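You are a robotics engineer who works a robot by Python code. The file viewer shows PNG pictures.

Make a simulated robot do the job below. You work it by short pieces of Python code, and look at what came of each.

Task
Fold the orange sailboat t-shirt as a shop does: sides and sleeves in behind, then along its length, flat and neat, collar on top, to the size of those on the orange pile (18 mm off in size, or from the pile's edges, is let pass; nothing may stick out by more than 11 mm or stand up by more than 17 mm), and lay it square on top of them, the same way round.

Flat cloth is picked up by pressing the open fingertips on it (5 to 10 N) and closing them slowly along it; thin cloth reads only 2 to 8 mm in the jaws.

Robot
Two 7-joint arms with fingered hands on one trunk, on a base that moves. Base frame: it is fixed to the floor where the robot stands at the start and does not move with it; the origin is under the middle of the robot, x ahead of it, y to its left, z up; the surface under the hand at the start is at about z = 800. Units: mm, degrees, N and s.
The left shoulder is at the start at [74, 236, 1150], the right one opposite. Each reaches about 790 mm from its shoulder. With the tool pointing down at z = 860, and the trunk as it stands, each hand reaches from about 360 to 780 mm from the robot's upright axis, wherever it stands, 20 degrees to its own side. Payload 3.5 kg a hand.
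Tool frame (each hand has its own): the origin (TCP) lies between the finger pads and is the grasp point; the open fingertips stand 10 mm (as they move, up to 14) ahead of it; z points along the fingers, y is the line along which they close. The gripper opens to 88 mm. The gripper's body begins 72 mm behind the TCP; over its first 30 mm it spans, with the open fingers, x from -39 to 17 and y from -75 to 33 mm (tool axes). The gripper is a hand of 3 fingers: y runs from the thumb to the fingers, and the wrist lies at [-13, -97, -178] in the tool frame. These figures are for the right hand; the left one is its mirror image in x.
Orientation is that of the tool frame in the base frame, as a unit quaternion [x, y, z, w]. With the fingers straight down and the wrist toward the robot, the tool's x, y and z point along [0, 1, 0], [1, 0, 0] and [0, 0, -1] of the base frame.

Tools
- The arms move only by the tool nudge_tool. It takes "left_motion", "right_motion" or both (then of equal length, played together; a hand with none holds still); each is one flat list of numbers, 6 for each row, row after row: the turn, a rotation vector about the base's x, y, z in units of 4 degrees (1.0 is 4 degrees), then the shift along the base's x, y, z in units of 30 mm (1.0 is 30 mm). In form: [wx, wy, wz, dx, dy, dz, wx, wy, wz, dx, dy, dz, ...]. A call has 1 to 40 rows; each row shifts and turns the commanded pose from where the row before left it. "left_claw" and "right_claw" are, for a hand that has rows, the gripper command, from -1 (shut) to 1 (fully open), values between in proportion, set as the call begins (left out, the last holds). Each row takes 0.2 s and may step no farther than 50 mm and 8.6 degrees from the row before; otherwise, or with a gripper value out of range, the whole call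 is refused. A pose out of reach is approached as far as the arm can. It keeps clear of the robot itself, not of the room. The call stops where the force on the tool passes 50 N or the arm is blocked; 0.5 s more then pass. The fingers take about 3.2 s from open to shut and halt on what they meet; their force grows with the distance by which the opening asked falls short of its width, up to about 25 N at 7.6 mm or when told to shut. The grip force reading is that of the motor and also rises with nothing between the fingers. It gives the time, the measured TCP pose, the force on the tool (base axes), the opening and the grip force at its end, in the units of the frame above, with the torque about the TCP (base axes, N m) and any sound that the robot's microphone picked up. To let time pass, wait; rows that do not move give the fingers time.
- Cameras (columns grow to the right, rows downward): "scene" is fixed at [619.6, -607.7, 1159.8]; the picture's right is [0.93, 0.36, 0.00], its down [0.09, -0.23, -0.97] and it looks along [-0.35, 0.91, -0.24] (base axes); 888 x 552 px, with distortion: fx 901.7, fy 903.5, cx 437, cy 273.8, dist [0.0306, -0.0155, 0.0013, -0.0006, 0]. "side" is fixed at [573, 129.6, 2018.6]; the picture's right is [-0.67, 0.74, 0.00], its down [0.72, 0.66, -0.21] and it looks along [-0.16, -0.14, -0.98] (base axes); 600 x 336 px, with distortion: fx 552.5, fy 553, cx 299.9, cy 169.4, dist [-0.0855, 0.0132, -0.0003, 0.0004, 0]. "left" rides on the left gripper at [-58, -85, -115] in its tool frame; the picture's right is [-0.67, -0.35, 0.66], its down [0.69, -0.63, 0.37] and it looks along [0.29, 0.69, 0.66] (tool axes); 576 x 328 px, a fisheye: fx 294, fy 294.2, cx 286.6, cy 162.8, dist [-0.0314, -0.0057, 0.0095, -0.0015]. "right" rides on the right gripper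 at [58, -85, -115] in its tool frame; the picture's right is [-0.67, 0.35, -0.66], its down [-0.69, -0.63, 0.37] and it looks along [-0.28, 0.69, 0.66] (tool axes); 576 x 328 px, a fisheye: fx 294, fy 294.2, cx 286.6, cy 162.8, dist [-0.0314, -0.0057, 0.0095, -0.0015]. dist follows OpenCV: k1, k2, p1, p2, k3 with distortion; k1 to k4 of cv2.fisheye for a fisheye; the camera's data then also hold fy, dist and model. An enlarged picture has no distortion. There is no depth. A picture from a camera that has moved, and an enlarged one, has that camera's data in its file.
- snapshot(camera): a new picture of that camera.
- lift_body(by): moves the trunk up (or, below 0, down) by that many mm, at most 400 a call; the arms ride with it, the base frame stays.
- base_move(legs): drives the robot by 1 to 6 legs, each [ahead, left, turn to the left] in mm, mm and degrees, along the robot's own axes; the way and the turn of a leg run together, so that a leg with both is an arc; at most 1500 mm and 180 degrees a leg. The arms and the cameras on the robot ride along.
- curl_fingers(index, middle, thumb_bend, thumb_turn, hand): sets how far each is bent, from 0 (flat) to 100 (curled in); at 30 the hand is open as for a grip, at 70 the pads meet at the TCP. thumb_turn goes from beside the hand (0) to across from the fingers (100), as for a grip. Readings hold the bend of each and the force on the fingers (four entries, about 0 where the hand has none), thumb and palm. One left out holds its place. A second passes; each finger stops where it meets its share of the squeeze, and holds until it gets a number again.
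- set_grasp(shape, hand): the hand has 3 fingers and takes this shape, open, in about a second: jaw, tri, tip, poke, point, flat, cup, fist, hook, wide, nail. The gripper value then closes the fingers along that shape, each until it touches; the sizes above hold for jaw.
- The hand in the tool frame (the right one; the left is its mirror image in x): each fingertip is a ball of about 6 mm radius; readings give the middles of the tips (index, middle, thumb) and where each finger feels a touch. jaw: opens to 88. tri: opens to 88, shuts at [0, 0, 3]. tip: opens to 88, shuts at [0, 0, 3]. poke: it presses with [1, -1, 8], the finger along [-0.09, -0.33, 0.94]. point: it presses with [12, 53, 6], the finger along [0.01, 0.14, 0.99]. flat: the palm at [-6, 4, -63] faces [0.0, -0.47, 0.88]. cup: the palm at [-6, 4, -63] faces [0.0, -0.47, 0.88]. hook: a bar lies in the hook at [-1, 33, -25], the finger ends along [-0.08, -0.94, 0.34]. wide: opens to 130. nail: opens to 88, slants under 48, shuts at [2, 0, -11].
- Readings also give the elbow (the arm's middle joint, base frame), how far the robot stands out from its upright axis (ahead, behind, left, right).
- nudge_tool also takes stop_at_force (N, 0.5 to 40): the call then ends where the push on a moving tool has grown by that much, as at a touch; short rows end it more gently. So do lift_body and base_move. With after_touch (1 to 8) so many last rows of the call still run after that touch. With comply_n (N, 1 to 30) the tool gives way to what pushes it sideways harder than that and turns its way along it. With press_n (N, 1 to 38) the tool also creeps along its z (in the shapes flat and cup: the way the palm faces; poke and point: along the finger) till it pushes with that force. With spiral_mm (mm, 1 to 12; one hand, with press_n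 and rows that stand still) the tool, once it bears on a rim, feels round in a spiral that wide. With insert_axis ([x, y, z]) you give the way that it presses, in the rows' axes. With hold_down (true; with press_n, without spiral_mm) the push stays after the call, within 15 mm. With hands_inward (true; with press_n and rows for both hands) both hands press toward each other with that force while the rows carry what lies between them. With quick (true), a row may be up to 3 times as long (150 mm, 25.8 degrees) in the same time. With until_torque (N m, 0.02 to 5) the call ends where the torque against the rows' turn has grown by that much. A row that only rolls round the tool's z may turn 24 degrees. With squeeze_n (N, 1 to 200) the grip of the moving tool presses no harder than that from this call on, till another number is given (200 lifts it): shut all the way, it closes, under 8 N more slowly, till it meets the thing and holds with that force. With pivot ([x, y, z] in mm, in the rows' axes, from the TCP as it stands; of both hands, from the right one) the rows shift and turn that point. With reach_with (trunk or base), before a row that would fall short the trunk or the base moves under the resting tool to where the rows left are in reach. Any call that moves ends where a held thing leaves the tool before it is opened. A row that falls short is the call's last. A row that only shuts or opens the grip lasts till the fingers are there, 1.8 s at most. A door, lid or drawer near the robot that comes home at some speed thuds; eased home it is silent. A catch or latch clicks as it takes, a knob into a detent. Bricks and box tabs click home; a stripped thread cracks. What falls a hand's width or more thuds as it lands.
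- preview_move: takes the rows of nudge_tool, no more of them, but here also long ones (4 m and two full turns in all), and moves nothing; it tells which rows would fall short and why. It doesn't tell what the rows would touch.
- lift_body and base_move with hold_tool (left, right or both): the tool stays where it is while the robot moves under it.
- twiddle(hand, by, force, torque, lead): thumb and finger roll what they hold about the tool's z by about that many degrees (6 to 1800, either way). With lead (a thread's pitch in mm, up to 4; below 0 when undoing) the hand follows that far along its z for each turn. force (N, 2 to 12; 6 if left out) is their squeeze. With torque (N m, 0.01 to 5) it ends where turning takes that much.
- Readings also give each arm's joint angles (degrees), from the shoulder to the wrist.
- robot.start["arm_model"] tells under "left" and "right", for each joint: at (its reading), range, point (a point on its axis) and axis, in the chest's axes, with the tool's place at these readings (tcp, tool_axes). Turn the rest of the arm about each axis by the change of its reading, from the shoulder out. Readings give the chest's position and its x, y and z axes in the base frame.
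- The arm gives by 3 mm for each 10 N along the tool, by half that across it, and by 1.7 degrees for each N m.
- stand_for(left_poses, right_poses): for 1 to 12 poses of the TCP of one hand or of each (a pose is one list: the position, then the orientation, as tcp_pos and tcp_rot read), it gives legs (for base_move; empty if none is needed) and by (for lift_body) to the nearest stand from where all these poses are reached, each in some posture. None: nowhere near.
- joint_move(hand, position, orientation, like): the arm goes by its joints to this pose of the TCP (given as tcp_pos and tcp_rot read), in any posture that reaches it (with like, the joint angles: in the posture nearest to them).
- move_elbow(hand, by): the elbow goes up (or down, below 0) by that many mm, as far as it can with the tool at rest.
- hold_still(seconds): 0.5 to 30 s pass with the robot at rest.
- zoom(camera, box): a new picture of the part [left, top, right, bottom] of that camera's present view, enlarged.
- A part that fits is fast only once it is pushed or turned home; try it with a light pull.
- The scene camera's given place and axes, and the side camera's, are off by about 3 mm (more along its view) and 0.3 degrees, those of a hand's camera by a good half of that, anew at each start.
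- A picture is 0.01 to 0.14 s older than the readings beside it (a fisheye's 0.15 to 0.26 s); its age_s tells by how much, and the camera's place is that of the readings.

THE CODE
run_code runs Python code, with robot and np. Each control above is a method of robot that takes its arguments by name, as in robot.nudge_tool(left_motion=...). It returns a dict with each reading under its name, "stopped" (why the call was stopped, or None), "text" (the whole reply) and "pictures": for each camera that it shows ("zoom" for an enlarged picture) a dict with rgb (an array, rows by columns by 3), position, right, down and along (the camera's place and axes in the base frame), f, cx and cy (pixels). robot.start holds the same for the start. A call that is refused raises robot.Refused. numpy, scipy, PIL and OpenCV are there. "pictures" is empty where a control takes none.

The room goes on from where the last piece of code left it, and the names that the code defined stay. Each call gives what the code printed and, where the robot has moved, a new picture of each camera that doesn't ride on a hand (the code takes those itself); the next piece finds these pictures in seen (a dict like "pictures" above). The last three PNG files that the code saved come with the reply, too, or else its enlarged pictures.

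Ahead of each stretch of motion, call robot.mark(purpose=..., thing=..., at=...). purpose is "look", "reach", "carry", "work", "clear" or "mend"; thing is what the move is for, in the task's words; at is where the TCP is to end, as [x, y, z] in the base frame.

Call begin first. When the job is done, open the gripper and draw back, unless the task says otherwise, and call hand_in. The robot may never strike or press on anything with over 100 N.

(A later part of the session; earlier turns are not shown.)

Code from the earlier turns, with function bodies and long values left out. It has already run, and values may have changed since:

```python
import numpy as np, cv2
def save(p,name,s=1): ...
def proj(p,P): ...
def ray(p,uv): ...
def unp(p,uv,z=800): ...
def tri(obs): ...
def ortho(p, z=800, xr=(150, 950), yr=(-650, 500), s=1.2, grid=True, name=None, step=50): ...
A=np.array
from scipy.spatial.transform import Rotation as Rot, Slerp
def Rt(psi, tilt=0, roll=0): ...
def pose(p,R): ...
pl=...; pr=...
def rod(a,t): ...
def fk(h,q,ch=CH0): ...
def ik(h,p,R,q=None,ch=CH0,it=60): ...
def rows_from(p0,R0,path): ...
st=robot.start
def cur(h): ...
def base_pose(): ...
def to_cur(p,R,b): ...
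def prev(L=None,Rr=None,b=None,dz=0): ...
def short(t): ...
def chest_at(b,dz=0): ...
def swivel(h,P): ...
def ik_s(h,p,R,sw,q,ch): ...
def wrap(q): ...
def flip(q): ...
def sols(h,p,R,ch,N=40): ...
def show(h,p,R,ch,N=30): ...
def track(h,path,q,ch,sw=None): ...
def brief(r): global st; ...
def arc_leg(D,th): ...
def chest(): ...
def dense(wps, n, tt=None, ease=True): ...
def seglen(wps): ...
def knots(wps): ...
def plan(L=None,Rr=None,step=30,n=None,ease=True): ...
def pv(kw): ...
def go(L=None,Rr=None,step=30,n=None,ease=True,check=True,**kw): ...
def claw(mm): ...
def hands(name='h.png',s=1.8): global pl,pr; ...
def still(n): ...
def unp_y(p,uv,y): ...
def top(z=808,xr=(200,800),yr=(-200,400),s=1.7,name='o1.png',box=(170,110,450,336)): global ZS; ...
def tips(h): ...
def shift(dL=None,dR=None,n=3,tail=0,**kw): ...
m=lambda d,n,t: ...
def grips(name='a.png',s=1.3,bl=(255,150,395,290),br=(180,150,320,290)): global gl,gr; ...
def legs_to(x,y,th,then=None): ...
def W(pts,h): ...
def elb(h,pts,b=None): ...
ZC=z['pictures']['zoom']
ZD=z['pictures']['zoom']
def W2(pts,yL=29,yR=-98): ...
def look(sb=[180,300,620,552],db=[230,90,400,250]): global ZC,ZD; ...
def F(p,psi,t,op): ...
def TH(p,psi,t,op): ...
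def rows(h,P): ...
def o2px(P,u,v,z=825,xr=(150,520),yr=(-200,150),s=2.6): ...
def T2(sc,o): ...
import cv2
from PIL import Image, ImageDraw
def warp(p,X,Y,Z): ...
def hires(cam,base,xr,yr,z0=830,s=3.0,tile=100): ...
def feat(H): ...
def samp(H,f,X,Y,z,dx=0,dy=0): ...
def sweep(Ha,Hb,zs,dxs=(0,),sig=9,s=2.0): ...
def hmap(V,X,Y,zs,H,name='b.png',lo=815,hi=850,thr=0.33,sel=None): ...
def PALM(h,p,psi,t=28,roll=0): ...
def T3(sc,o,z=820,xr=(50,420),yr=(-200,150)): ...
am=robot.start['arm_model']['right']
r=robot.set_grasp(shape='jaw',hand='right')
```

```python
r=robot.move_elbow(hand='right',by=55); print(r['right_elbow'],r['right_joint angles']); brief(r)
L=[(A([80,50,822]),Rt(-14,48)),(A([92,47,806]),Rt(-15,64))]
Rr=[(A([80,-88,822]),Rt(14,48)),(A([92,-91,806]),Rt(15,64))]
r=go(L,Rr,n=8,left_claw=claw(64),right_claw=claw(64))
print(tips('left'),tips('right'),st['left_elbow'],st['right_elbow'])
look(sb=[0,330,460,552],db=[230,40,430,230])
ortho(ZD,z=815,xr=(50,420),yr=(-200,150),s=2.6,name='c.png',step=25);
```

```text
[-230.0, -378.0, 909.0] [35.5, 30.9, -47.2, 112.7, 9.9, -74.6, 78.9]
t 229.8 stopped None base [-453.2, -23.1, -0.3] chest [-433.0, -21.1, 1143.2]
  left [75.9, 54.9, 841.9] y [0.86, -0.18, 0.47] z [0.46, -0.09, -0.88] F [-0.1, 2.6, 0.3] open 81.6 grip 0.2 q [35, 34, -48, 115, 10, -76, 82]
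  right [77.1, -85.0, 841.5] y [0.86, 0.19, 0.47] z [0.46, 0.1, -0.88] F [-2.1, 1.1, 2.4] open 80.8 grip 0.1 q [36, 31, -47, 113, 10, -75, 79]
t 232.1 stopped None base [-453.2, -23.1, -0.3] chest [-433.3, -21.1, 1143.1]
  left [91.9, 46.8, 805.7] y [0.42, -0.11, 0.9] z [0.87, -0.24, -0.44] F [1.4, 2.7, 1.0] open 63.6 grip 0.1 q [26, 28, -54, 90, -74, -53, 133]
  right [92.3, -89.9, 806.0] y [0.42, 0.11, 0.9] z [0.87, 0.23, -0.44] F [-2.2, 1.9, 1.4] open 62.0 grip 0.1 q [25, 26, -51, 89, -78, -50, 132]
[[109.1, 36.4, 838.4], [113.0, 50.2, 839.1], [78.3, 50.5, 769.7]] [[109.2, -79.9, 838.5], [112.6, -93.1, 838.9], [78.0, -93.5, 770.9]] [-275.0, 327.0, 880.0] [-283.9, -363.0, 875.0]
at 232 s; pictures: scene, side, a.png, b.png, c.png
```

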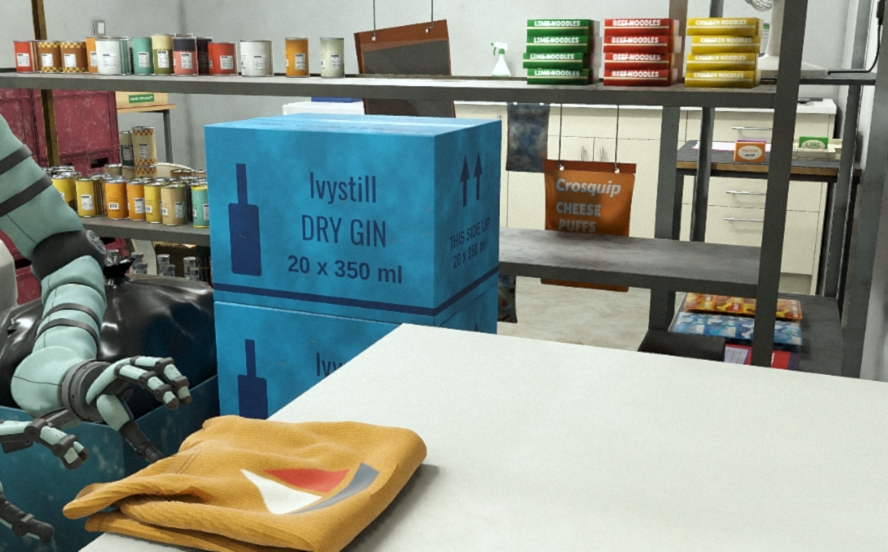

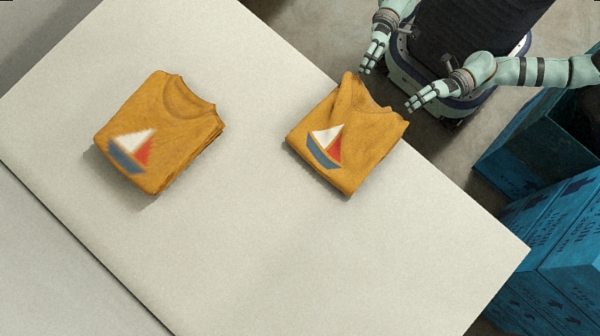

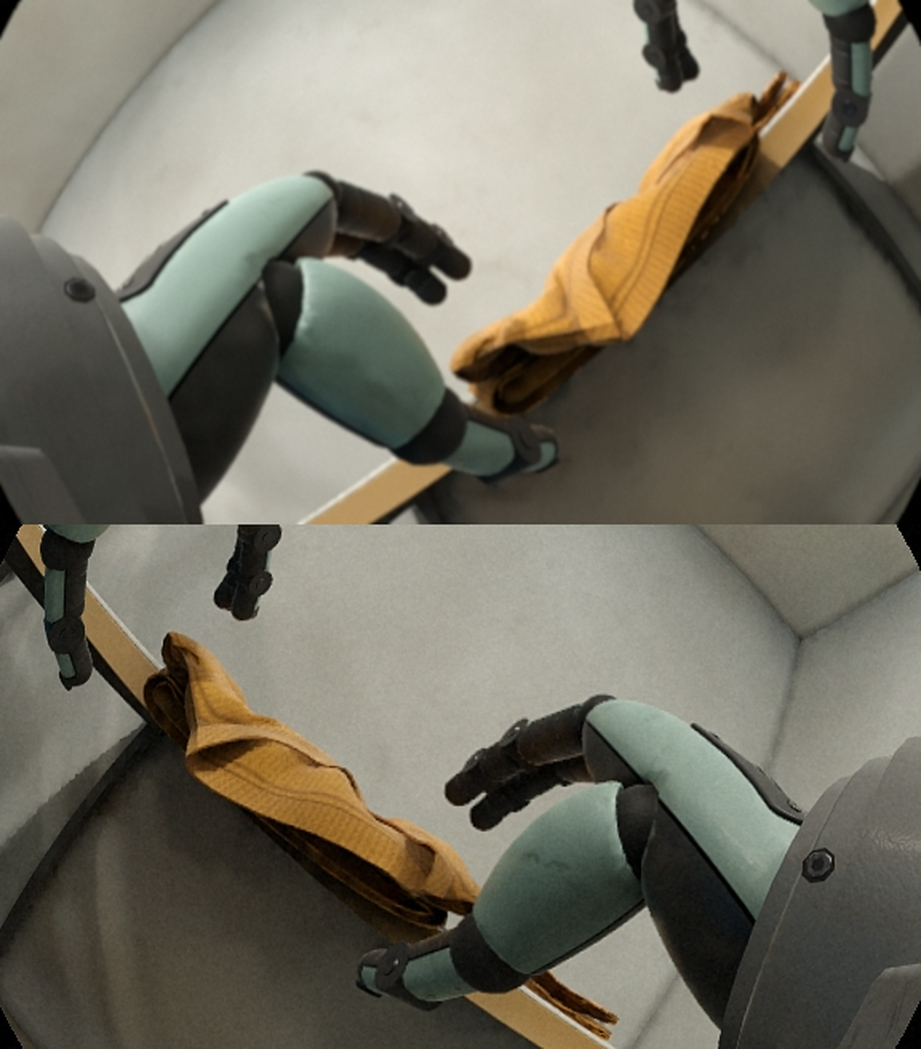

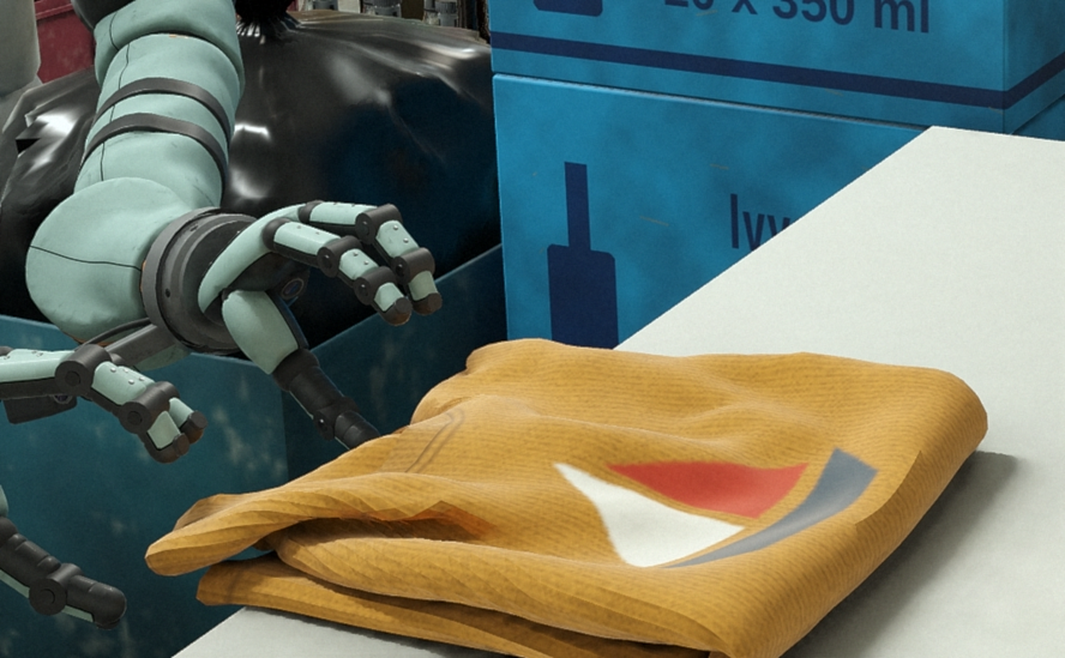

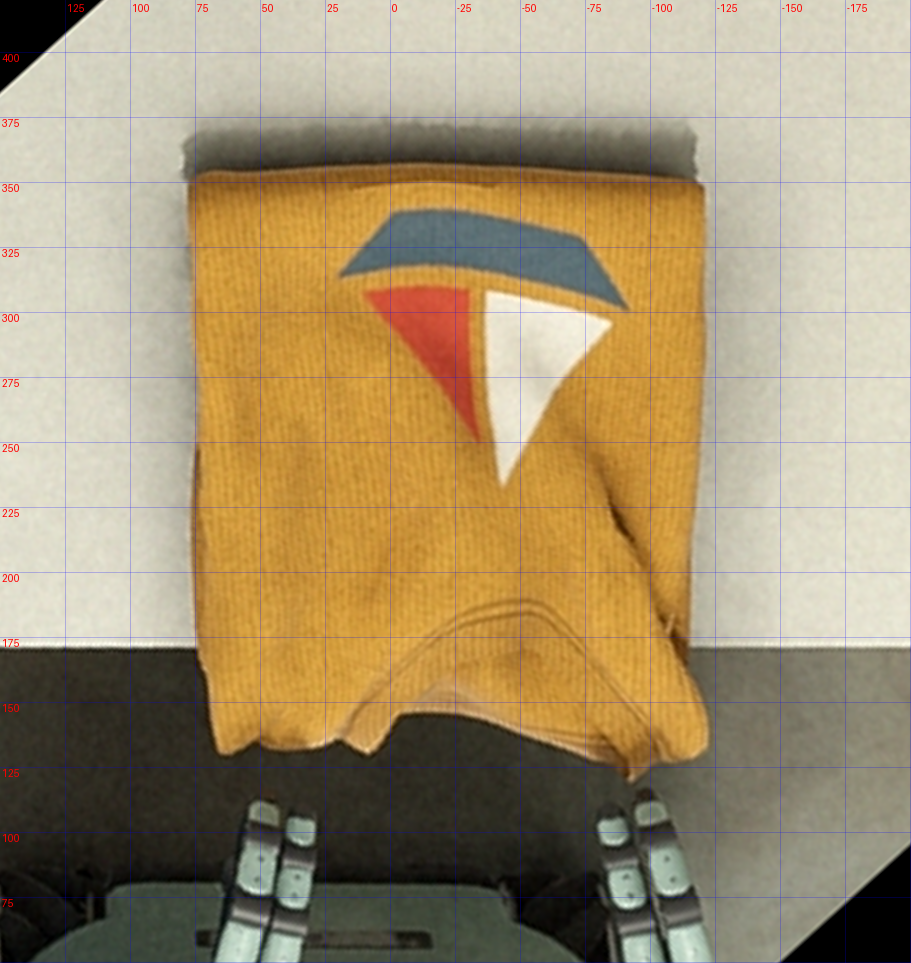

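```python
def elev(cam,base,x0=140,yr=(-140,100),zr=(765,850),s=5.0,tile=130,gam=0.55):
    zs_=zr[1]-(np.arange(int((zr[1]-zr[0])*s))+.5)/s; ys=yr[1]-(np.arange(int((yr[1]-yr[0])*s))+.5)/s
    Y,Z=np.meshgrid(ys,zs_); P=np.stack([0*Y+x0,Y,Z],-1).reshape(-1,3)
    out=np.zeros(Y.shape+(3,),np.uint8); best=np.full(Y.shape,9e9)
    for yc in np.arange(yr[0]+20,yr[1],40):
        u,v=np.ravel(proj(base,A([x0,yc,np.mean(zr)])))[:2]
        a=np.clip(u-tile/2,0,576-tile); b=np.clip(v-tile/2,0,328-tile)
        z=robot.zoom(camera=cam,box=[int(a),int(b),int(a+tile),int(b+tile)])['pictures']['zoom']
        q=np.asarray(proj(z,P)).reshape(Y.shape+(-1,))[...,:2].astype(np.float32); h,w=z['rgb'].shape[:2]
        d=np.maximum(abs(q[...,0]-w/2)/(w/2-2),abs(q[...,1]-h/2)/(h/2-2)); mk=(d<1)&(d<best)
        out[mk]=cv2.remap(np.asarray(z['rgb']),q[...,0],q[...,1],cv2.INTER_LINEAR)[mk]; best[mk]=d[mk]
    out=((out/255.)**gam*255).astype(np.uint8); im=Image.fromarray(out); d=ImageDraw.Draw(im)
    for y in range(int(yr[0]//20*20),int(yr[1])+1,20): d.line([((yr[1]-y)*s,0),((yr[1]-y)*s,8)],fill=(255,0,0)); d.text(((yr[1]-y)*s+2,8),str(y),fill=(255,0,0))
    for z in range(int(zr[0]//10*10),int(zr[1])+1,10): d.line([(0,(zr[1]-z)*s),(8,(zr[1]-z)*s)],fill=(255,0,0)); d.text((10,(zr[1]-z)*s-5),str(z),fill=(255,0,0))
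    return np.asarray(im)
EL=elev('left',pl); ER=elev('right',pr)
Image.fromarray(np.concatenate([EL,ER],0)).save('a.png'); print(pl['position'],pr['position'])
```

```text
[-58.6  27.5 780.7] [-58.6 -70.6 779.8]
at 232 s; pictures: a.png
```

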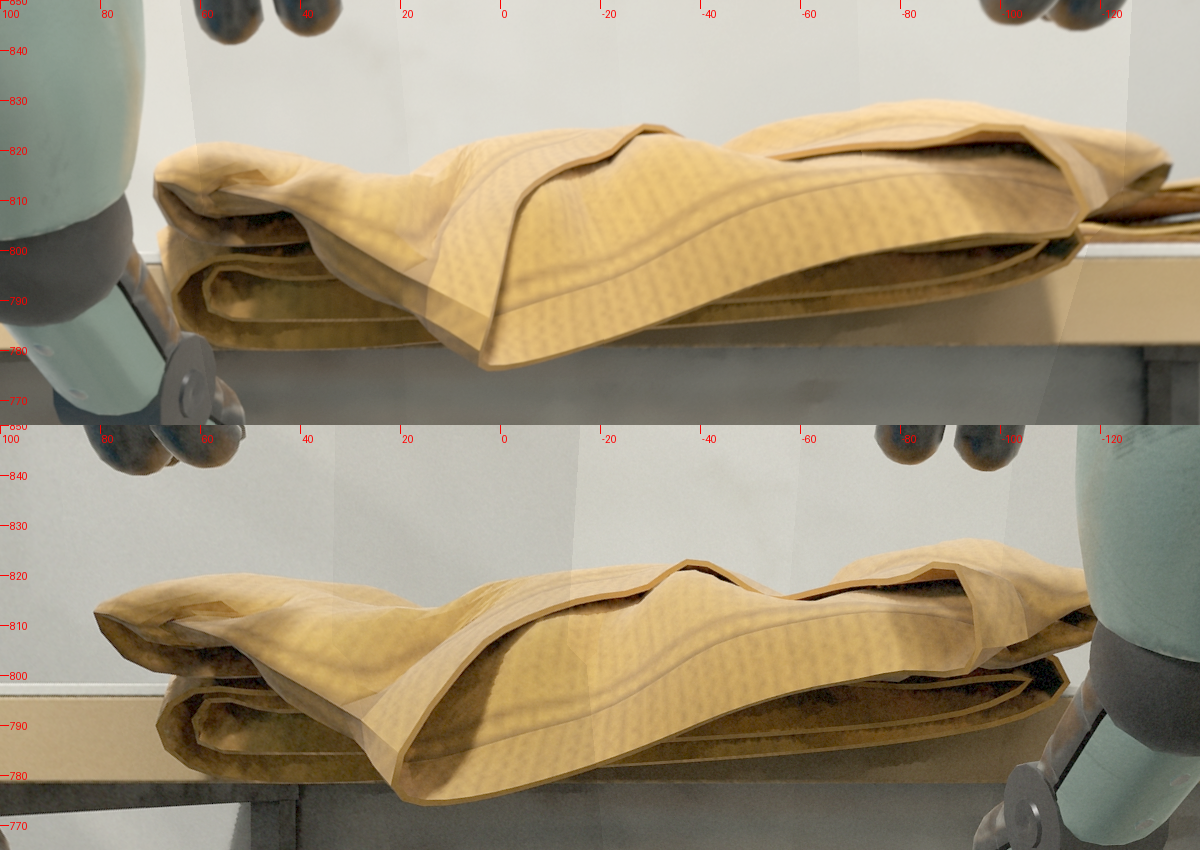

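```python
L=[(A([112,46,800]),Rt(-15,66)),(A([140,45,799]),Rt(-15,66)),(A([163,44,802]),Rt(-15,66))]
Rr=[(A([112,-91,803]),Rt(15,66)),(A([140,-91,804]),Rt(15,66)),(A([163,-90,807]),Rt(15,66))]
r=go(L,Rr,n=9,left_claw=claw(78),right_claw=claw(72))
print(tips('left'),tips('right'),st['left_elbow'],st['right_elbow'])
look(sb=[0,380,330,552],db=[230,40,430,230])
ortho(ZD,z=815,xr=(50,420),yr=(-200,150),s=2.6,name='c.png',step=25);
```

```text
t 234.4 stopped None base [-453.2, -23.1, -0.3] chest [-432.9, -21.1, 1143.1]
  left [163.1, 44.1, 802.4] y [0.4, -0.11, 0.91] z [0.88, -0.23, -0.41] F [0.7, 3.5, -1.5] open 78.0 grip 0.1 q [36, 23, -53, 72, -80, -51, 144]
  right [162.9, -90.5, 807.0] y [0.4, 0.1, 0.91] z [0.88, 0.24, -0.41] F [-2.5, 3.5, 1.8] open 69.6 grip 0.0 q [35, 22, -51, 73, -82, -48, 144]
[[182.9, 33.8, 842.3], [185.7, 47.3, 843.1], [147.9, 48.6, 759.6]] [[181.0, -80.5, 844.3], [184.7, -94.5, 843.6], [147.6, -94.0, 768.8]] [-225.0, 293.0, 894.0] [-232.0, -337.0, 891.0]
at 234 s; pictures: scene, side, a.png, b.png, c.png
```

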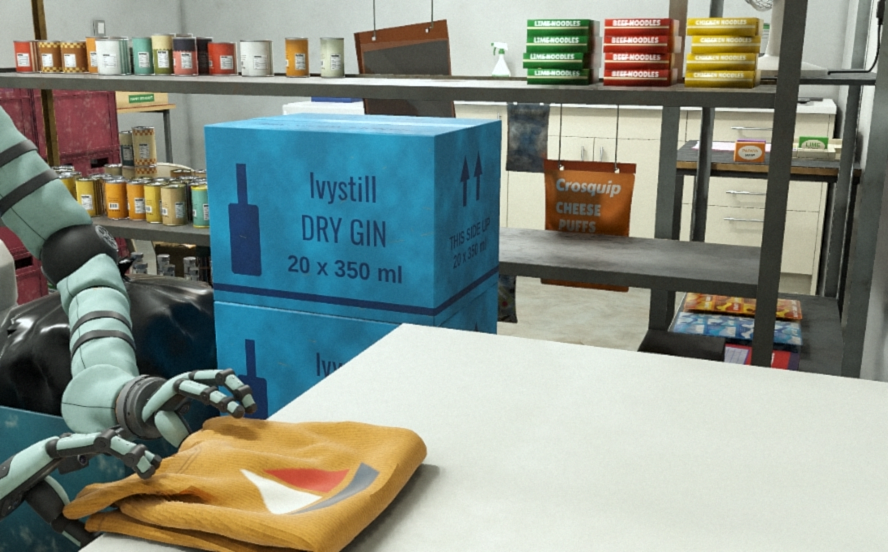

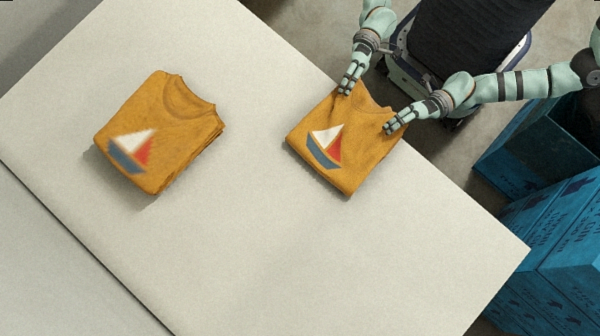

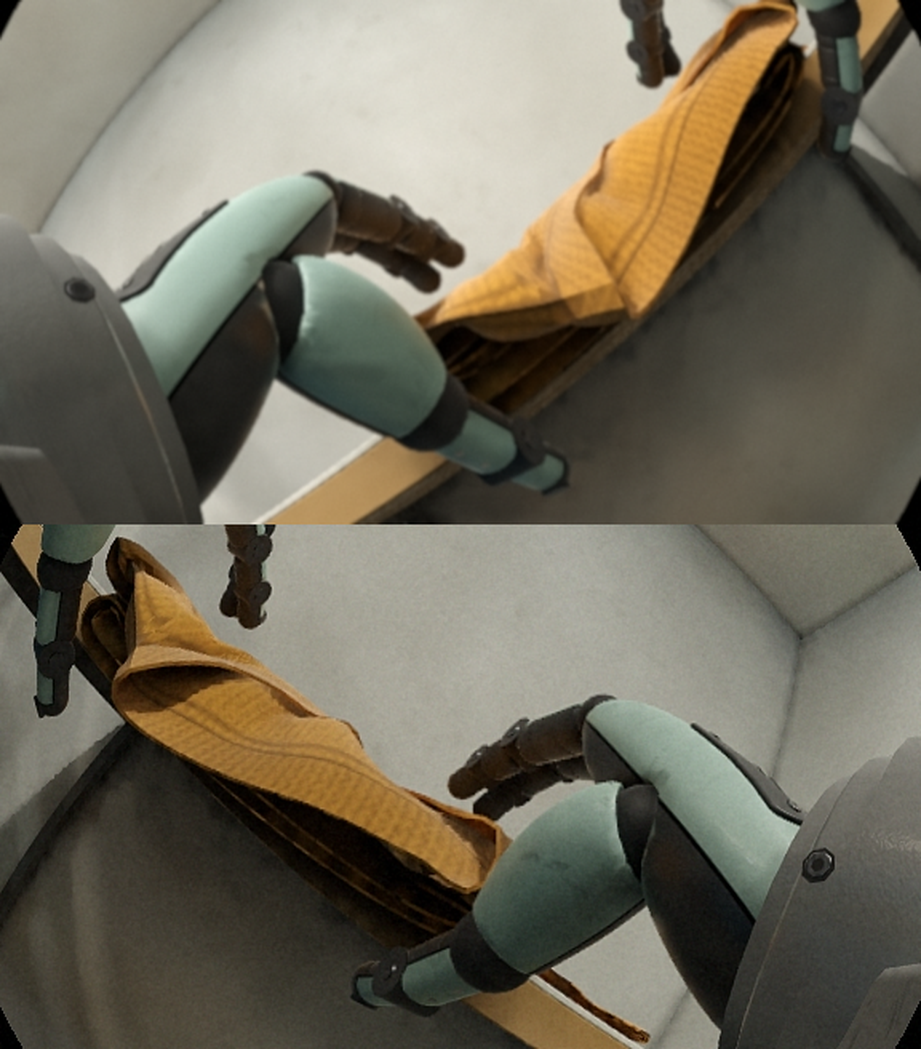

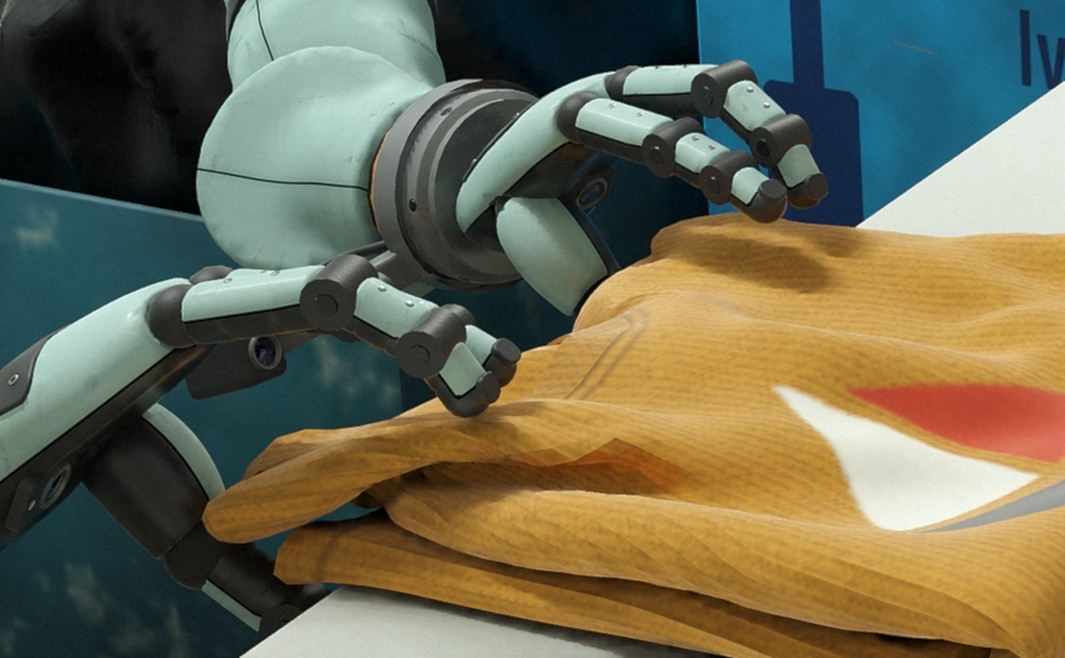

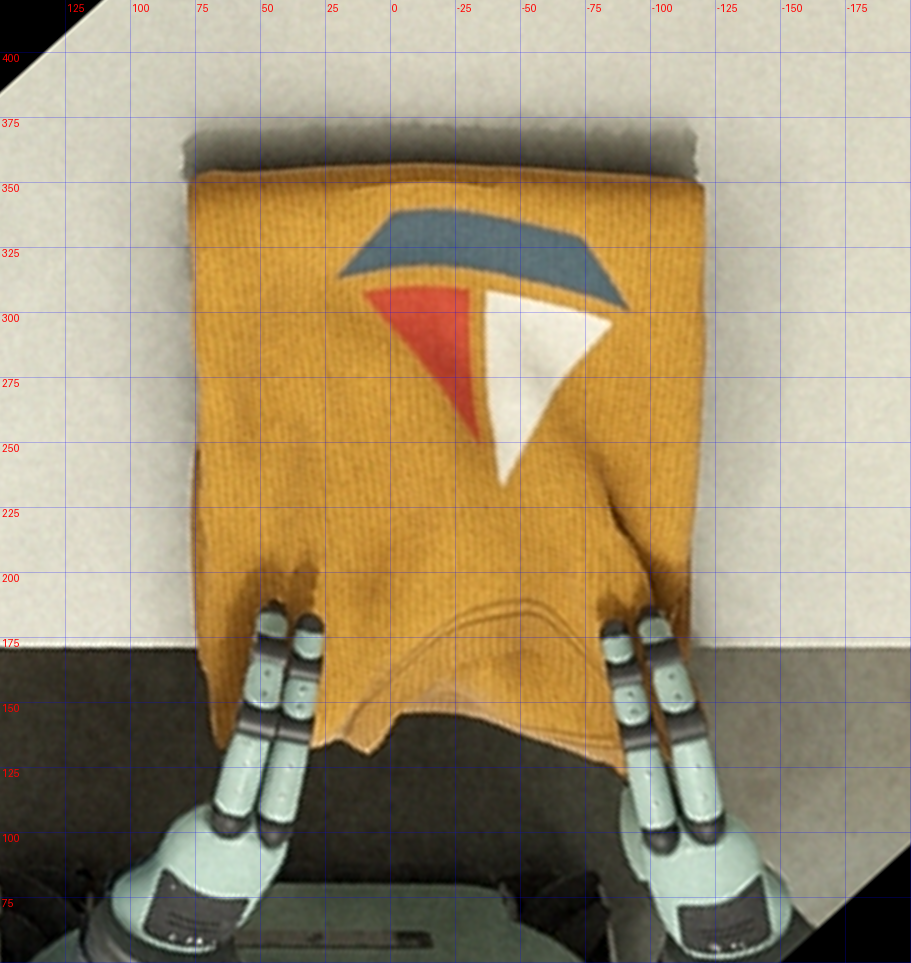

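```python
r=robot.nudge_tool(left_motion=m([-6,1.5,13],8,7),right_motion=m([-6,-1.5,9],8,7),left_claw=-1,right_claw=-1,squeeze_n=16); brief(r)
print(tips('left'),tips('right'),st['left_finger forces'],st['right_finger forces'])
look(sb=[0,380,330,552],db=[230,40,430,230])
ortho(ZD,z=815,xr=(50,420),yr=(-200,150),s=2.6,name='c.png',step=25);
```

```text
t 237.8 stopped None base [-453.1, -23.1, -0.3] chest [-433.4, -21.1, 1143.2]
  left [156.3, 46.1, 815.5] y [0.4, -0.11, 0.91] z [0.88, -0.23, -0.41] F [1.9, 1.4, -1.7] open 0.0 grip 16.2 q [35, 24, -52, 77, -78, -50, 140]
  right [156.5, -92.2, 816.4] y [0.4, 0.11, 0.91] z [0.88, 0.24, -0.41] F [-2.0, 2.4, 3.2] open 0.0 grip 15.8 q [34, 24, -50, 77, -81, -47, 140]
[[159.5, 40.0, 816.7], [164.9, 52.7, 817.6], [153.5, 47.2, 801.4]] [[160.4, -85.9, 819.0], [165.3, -100.1, 819.6], [153.6, -93.2, 803.1]] [0.0, 0.0, 0.0, 0.1, 0.0, 0.0] [0.0, 0.0, 0.0, 0.0, 0.0, 0.0]
at 239 s; pictures: scene, side, a.png, b.png, c.png
```

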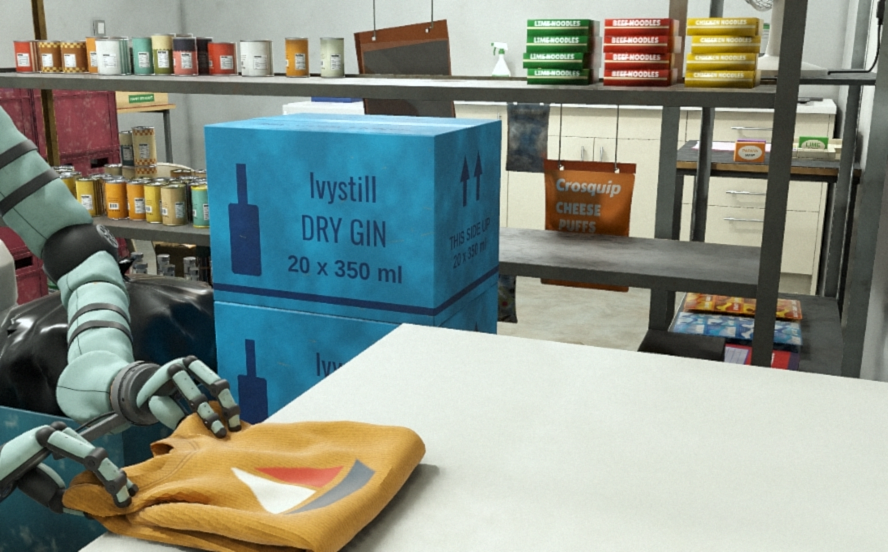

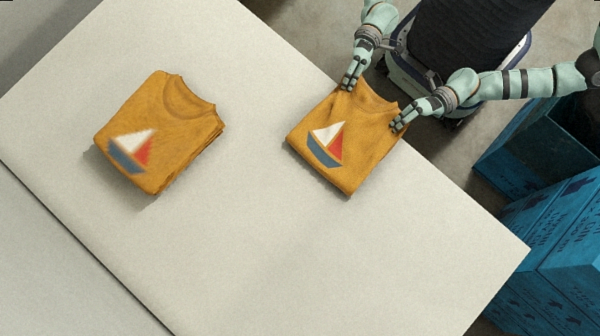

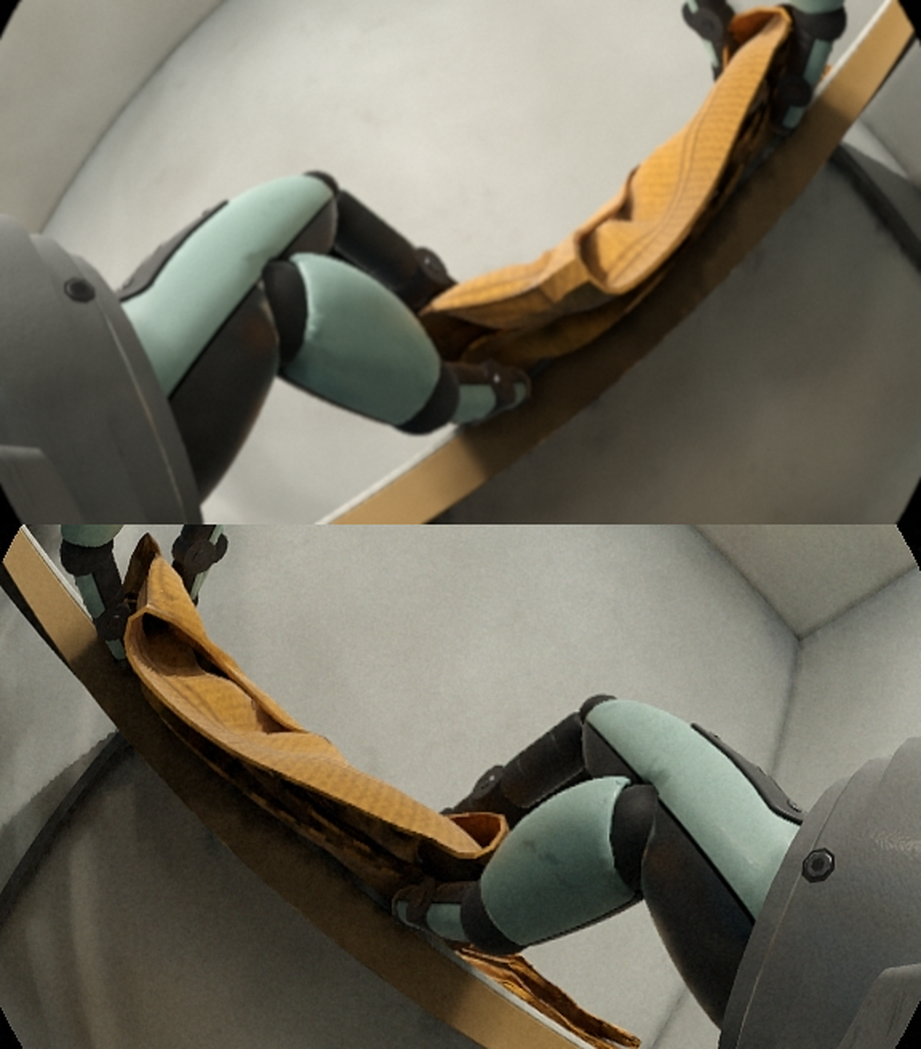

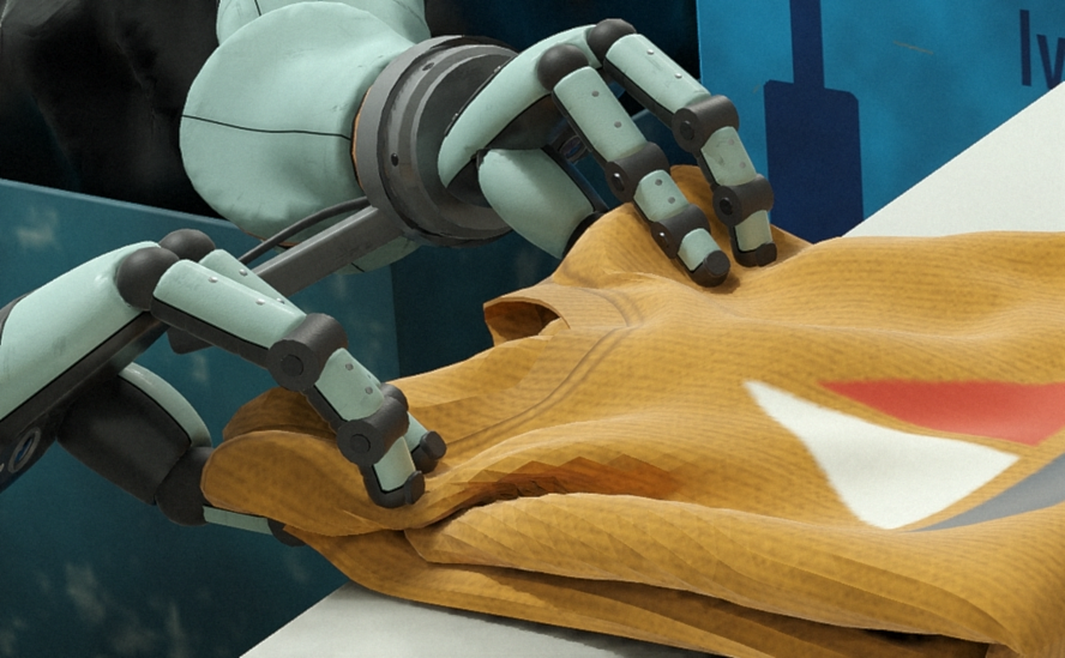

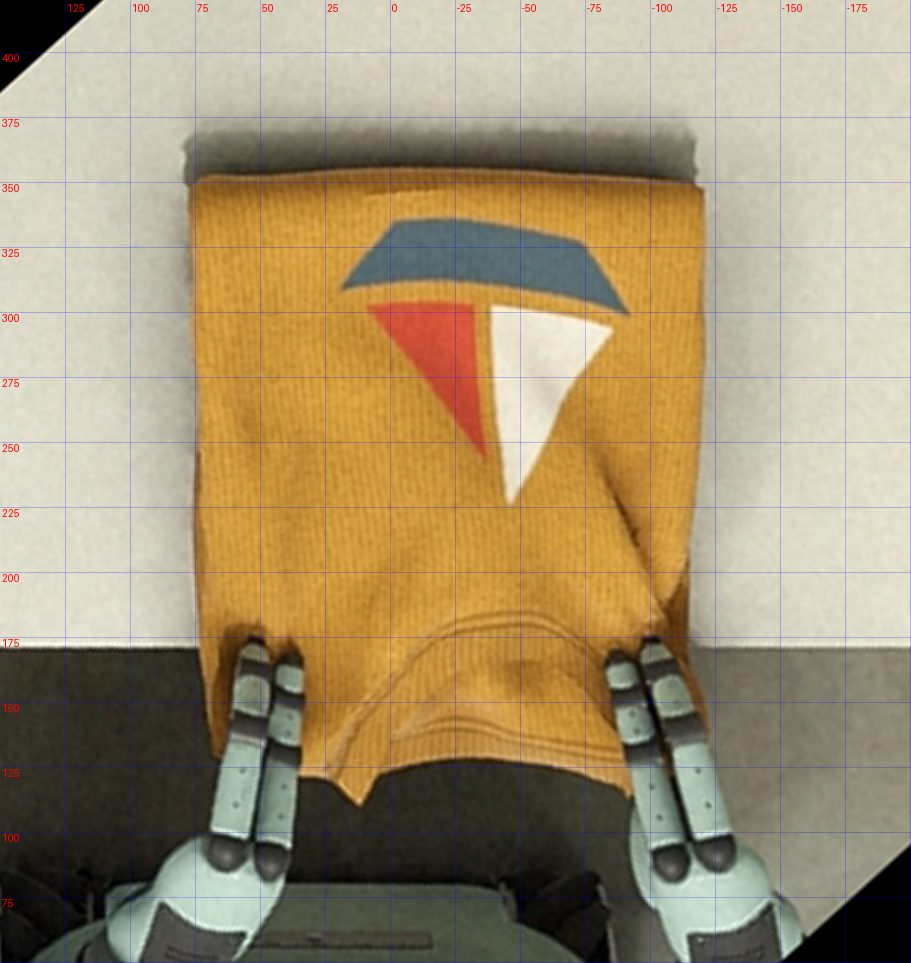

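```python
robot.mark(purpose="carry", thing="folded orange sailboat t-shirt onto the orange pile", at=[453,-342,860])
pL0,RL0=cur('left'); pR0,RR0=cur('right')
def G(pts,yc=None,half=69.6,yaw=0):
    yc=(pL0[1]+pR0[1])/2 if yc is None else yc
    Rz=Rot.from_euler('z',yaw,degrees=True)
    L=[(A([x,yc,z])+Rz.apply([0,half,0]),Rz*Rot.from_euler('y',th,degrees=True)*RL0) for x,z,th in pts]
    R=[(A([x,yc,z])+Rz.apply([0,-half,0]),Rz*Rot.from_euler('y',th,degrees=True)*RR0) for x,z,th in pts]
    return L,R
L,Rr=G([(158,840,3),(176,885,12)])
r=go(L,Rr,n=7)
look(sb=[0,280,460,552],db=[230,40,430,230])
ortho(ZD,z=815,xr=(50,420),yr=(-200,150),s=2.6,name='c.png',step=25);
L,Rr=G([(230,950,26),(285,1010,36),(300,1085,38)])
print(prev(L,Rr))
```

```text
t 241.8 stopped None base [-453.2, -23.1, -0.3] chest [-432.7, -21.2, 1143.6]
  left [176.6, 46.8, 884.1] y [0.57, -0.11, 0.81] z [0.78, -0.23, -0.58] F [-0.3, 1.6, -0.8] open 0.0 grip 16.1 q [40, 30, -46, 93, -35, -44, 103]
  right [175.8, -93.3, 884.7] y [0.58, 0.11, 0.81] z [0.78, 0.24, -0.58] F [-2.3, 2.1, 0.4] open 0.0 grip 16.0 q [39, 29, -45, 93, -35, -42, 100]
every row is in reach
at 242 s; pictures: scene, side, a.png, b.png, c.png
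```

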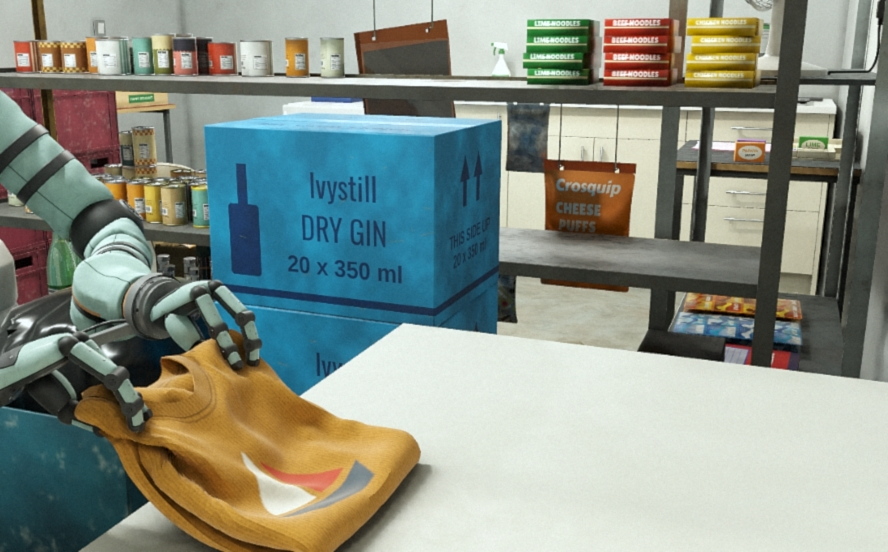

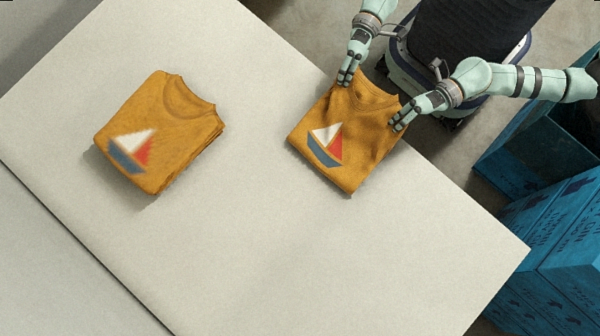

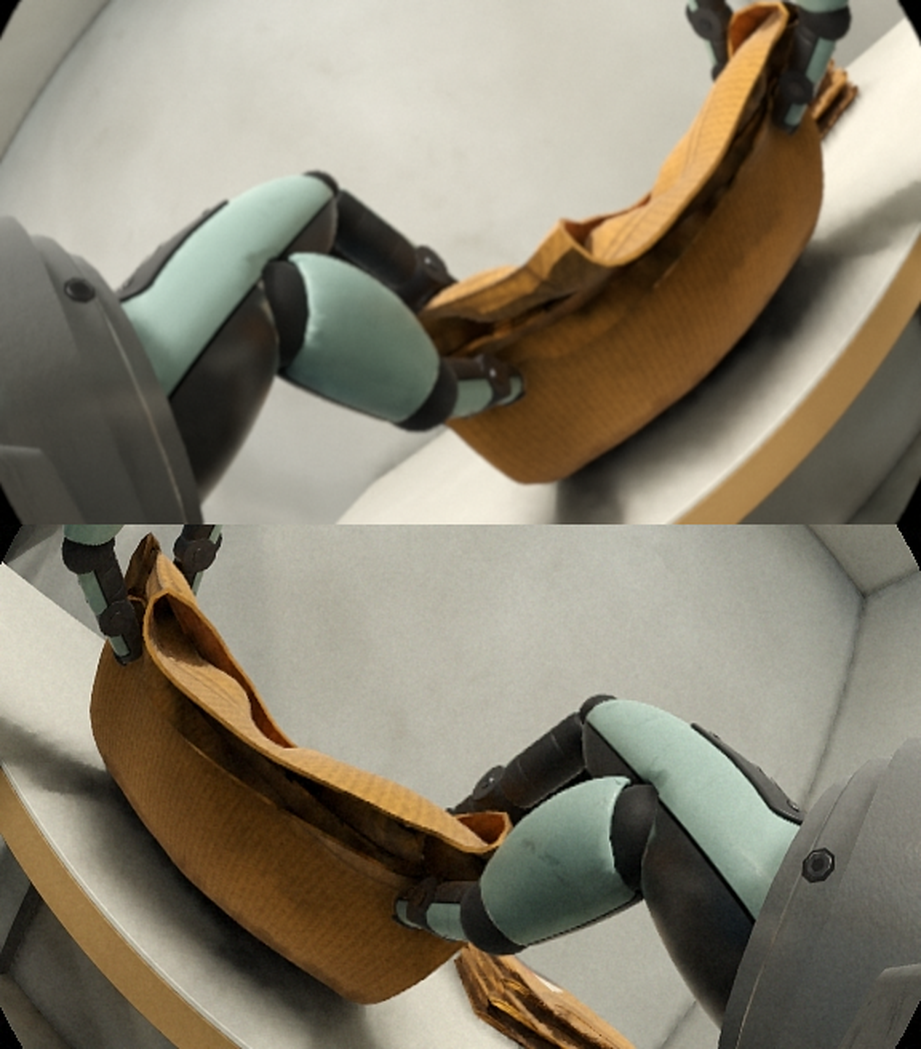

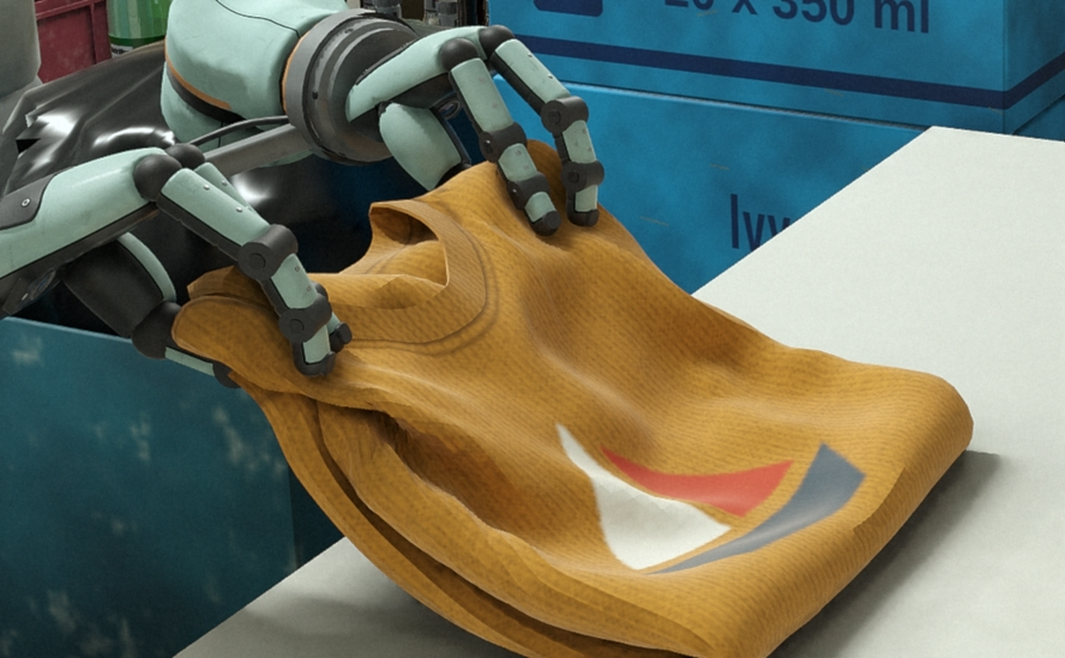

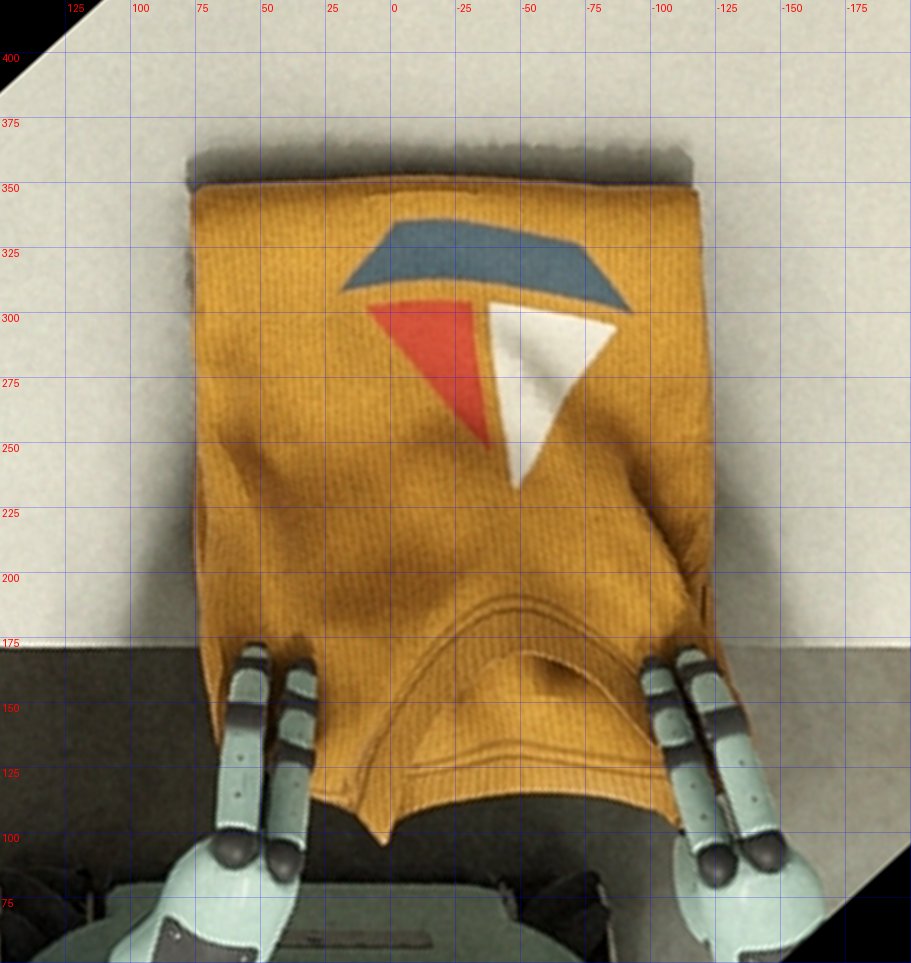

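```python
r=go(L,Rr,step=22)
print(st['left_elbow'],st['right_elbow'])
look(sb=[100,130,560,552],db=[230,40,430,230])
```

```text
t 245.7 stopped None base [-453.2, -23.1, -0.3] chest [-430.8, -21.2, 1142.8]
  left [300.1, 46.6, 1085.0] y [0.87, -0.11, 0.47] z [0.44, -0.23, -0.87] F [-0.3, 2.3, -0.7] open 0.0 grip 16.0 q [86, 37, -51, 68, 55, -56, 65]
  right [300.9, -92.5, 1084.9] y [0.88, 0.1, 0.47] z [0.43, 0.24, -0.87] F [0.6, 2.3, 1.4] open 0.0 grip 15.8 q [86, 36, -51, 66, 56, -55, 63]
[-81.0, 289.0, 1131.0] [-84.0, -331.0, 1131.0]
at 246 s; pictures: scene, side, a.png, b.png, c.png
```

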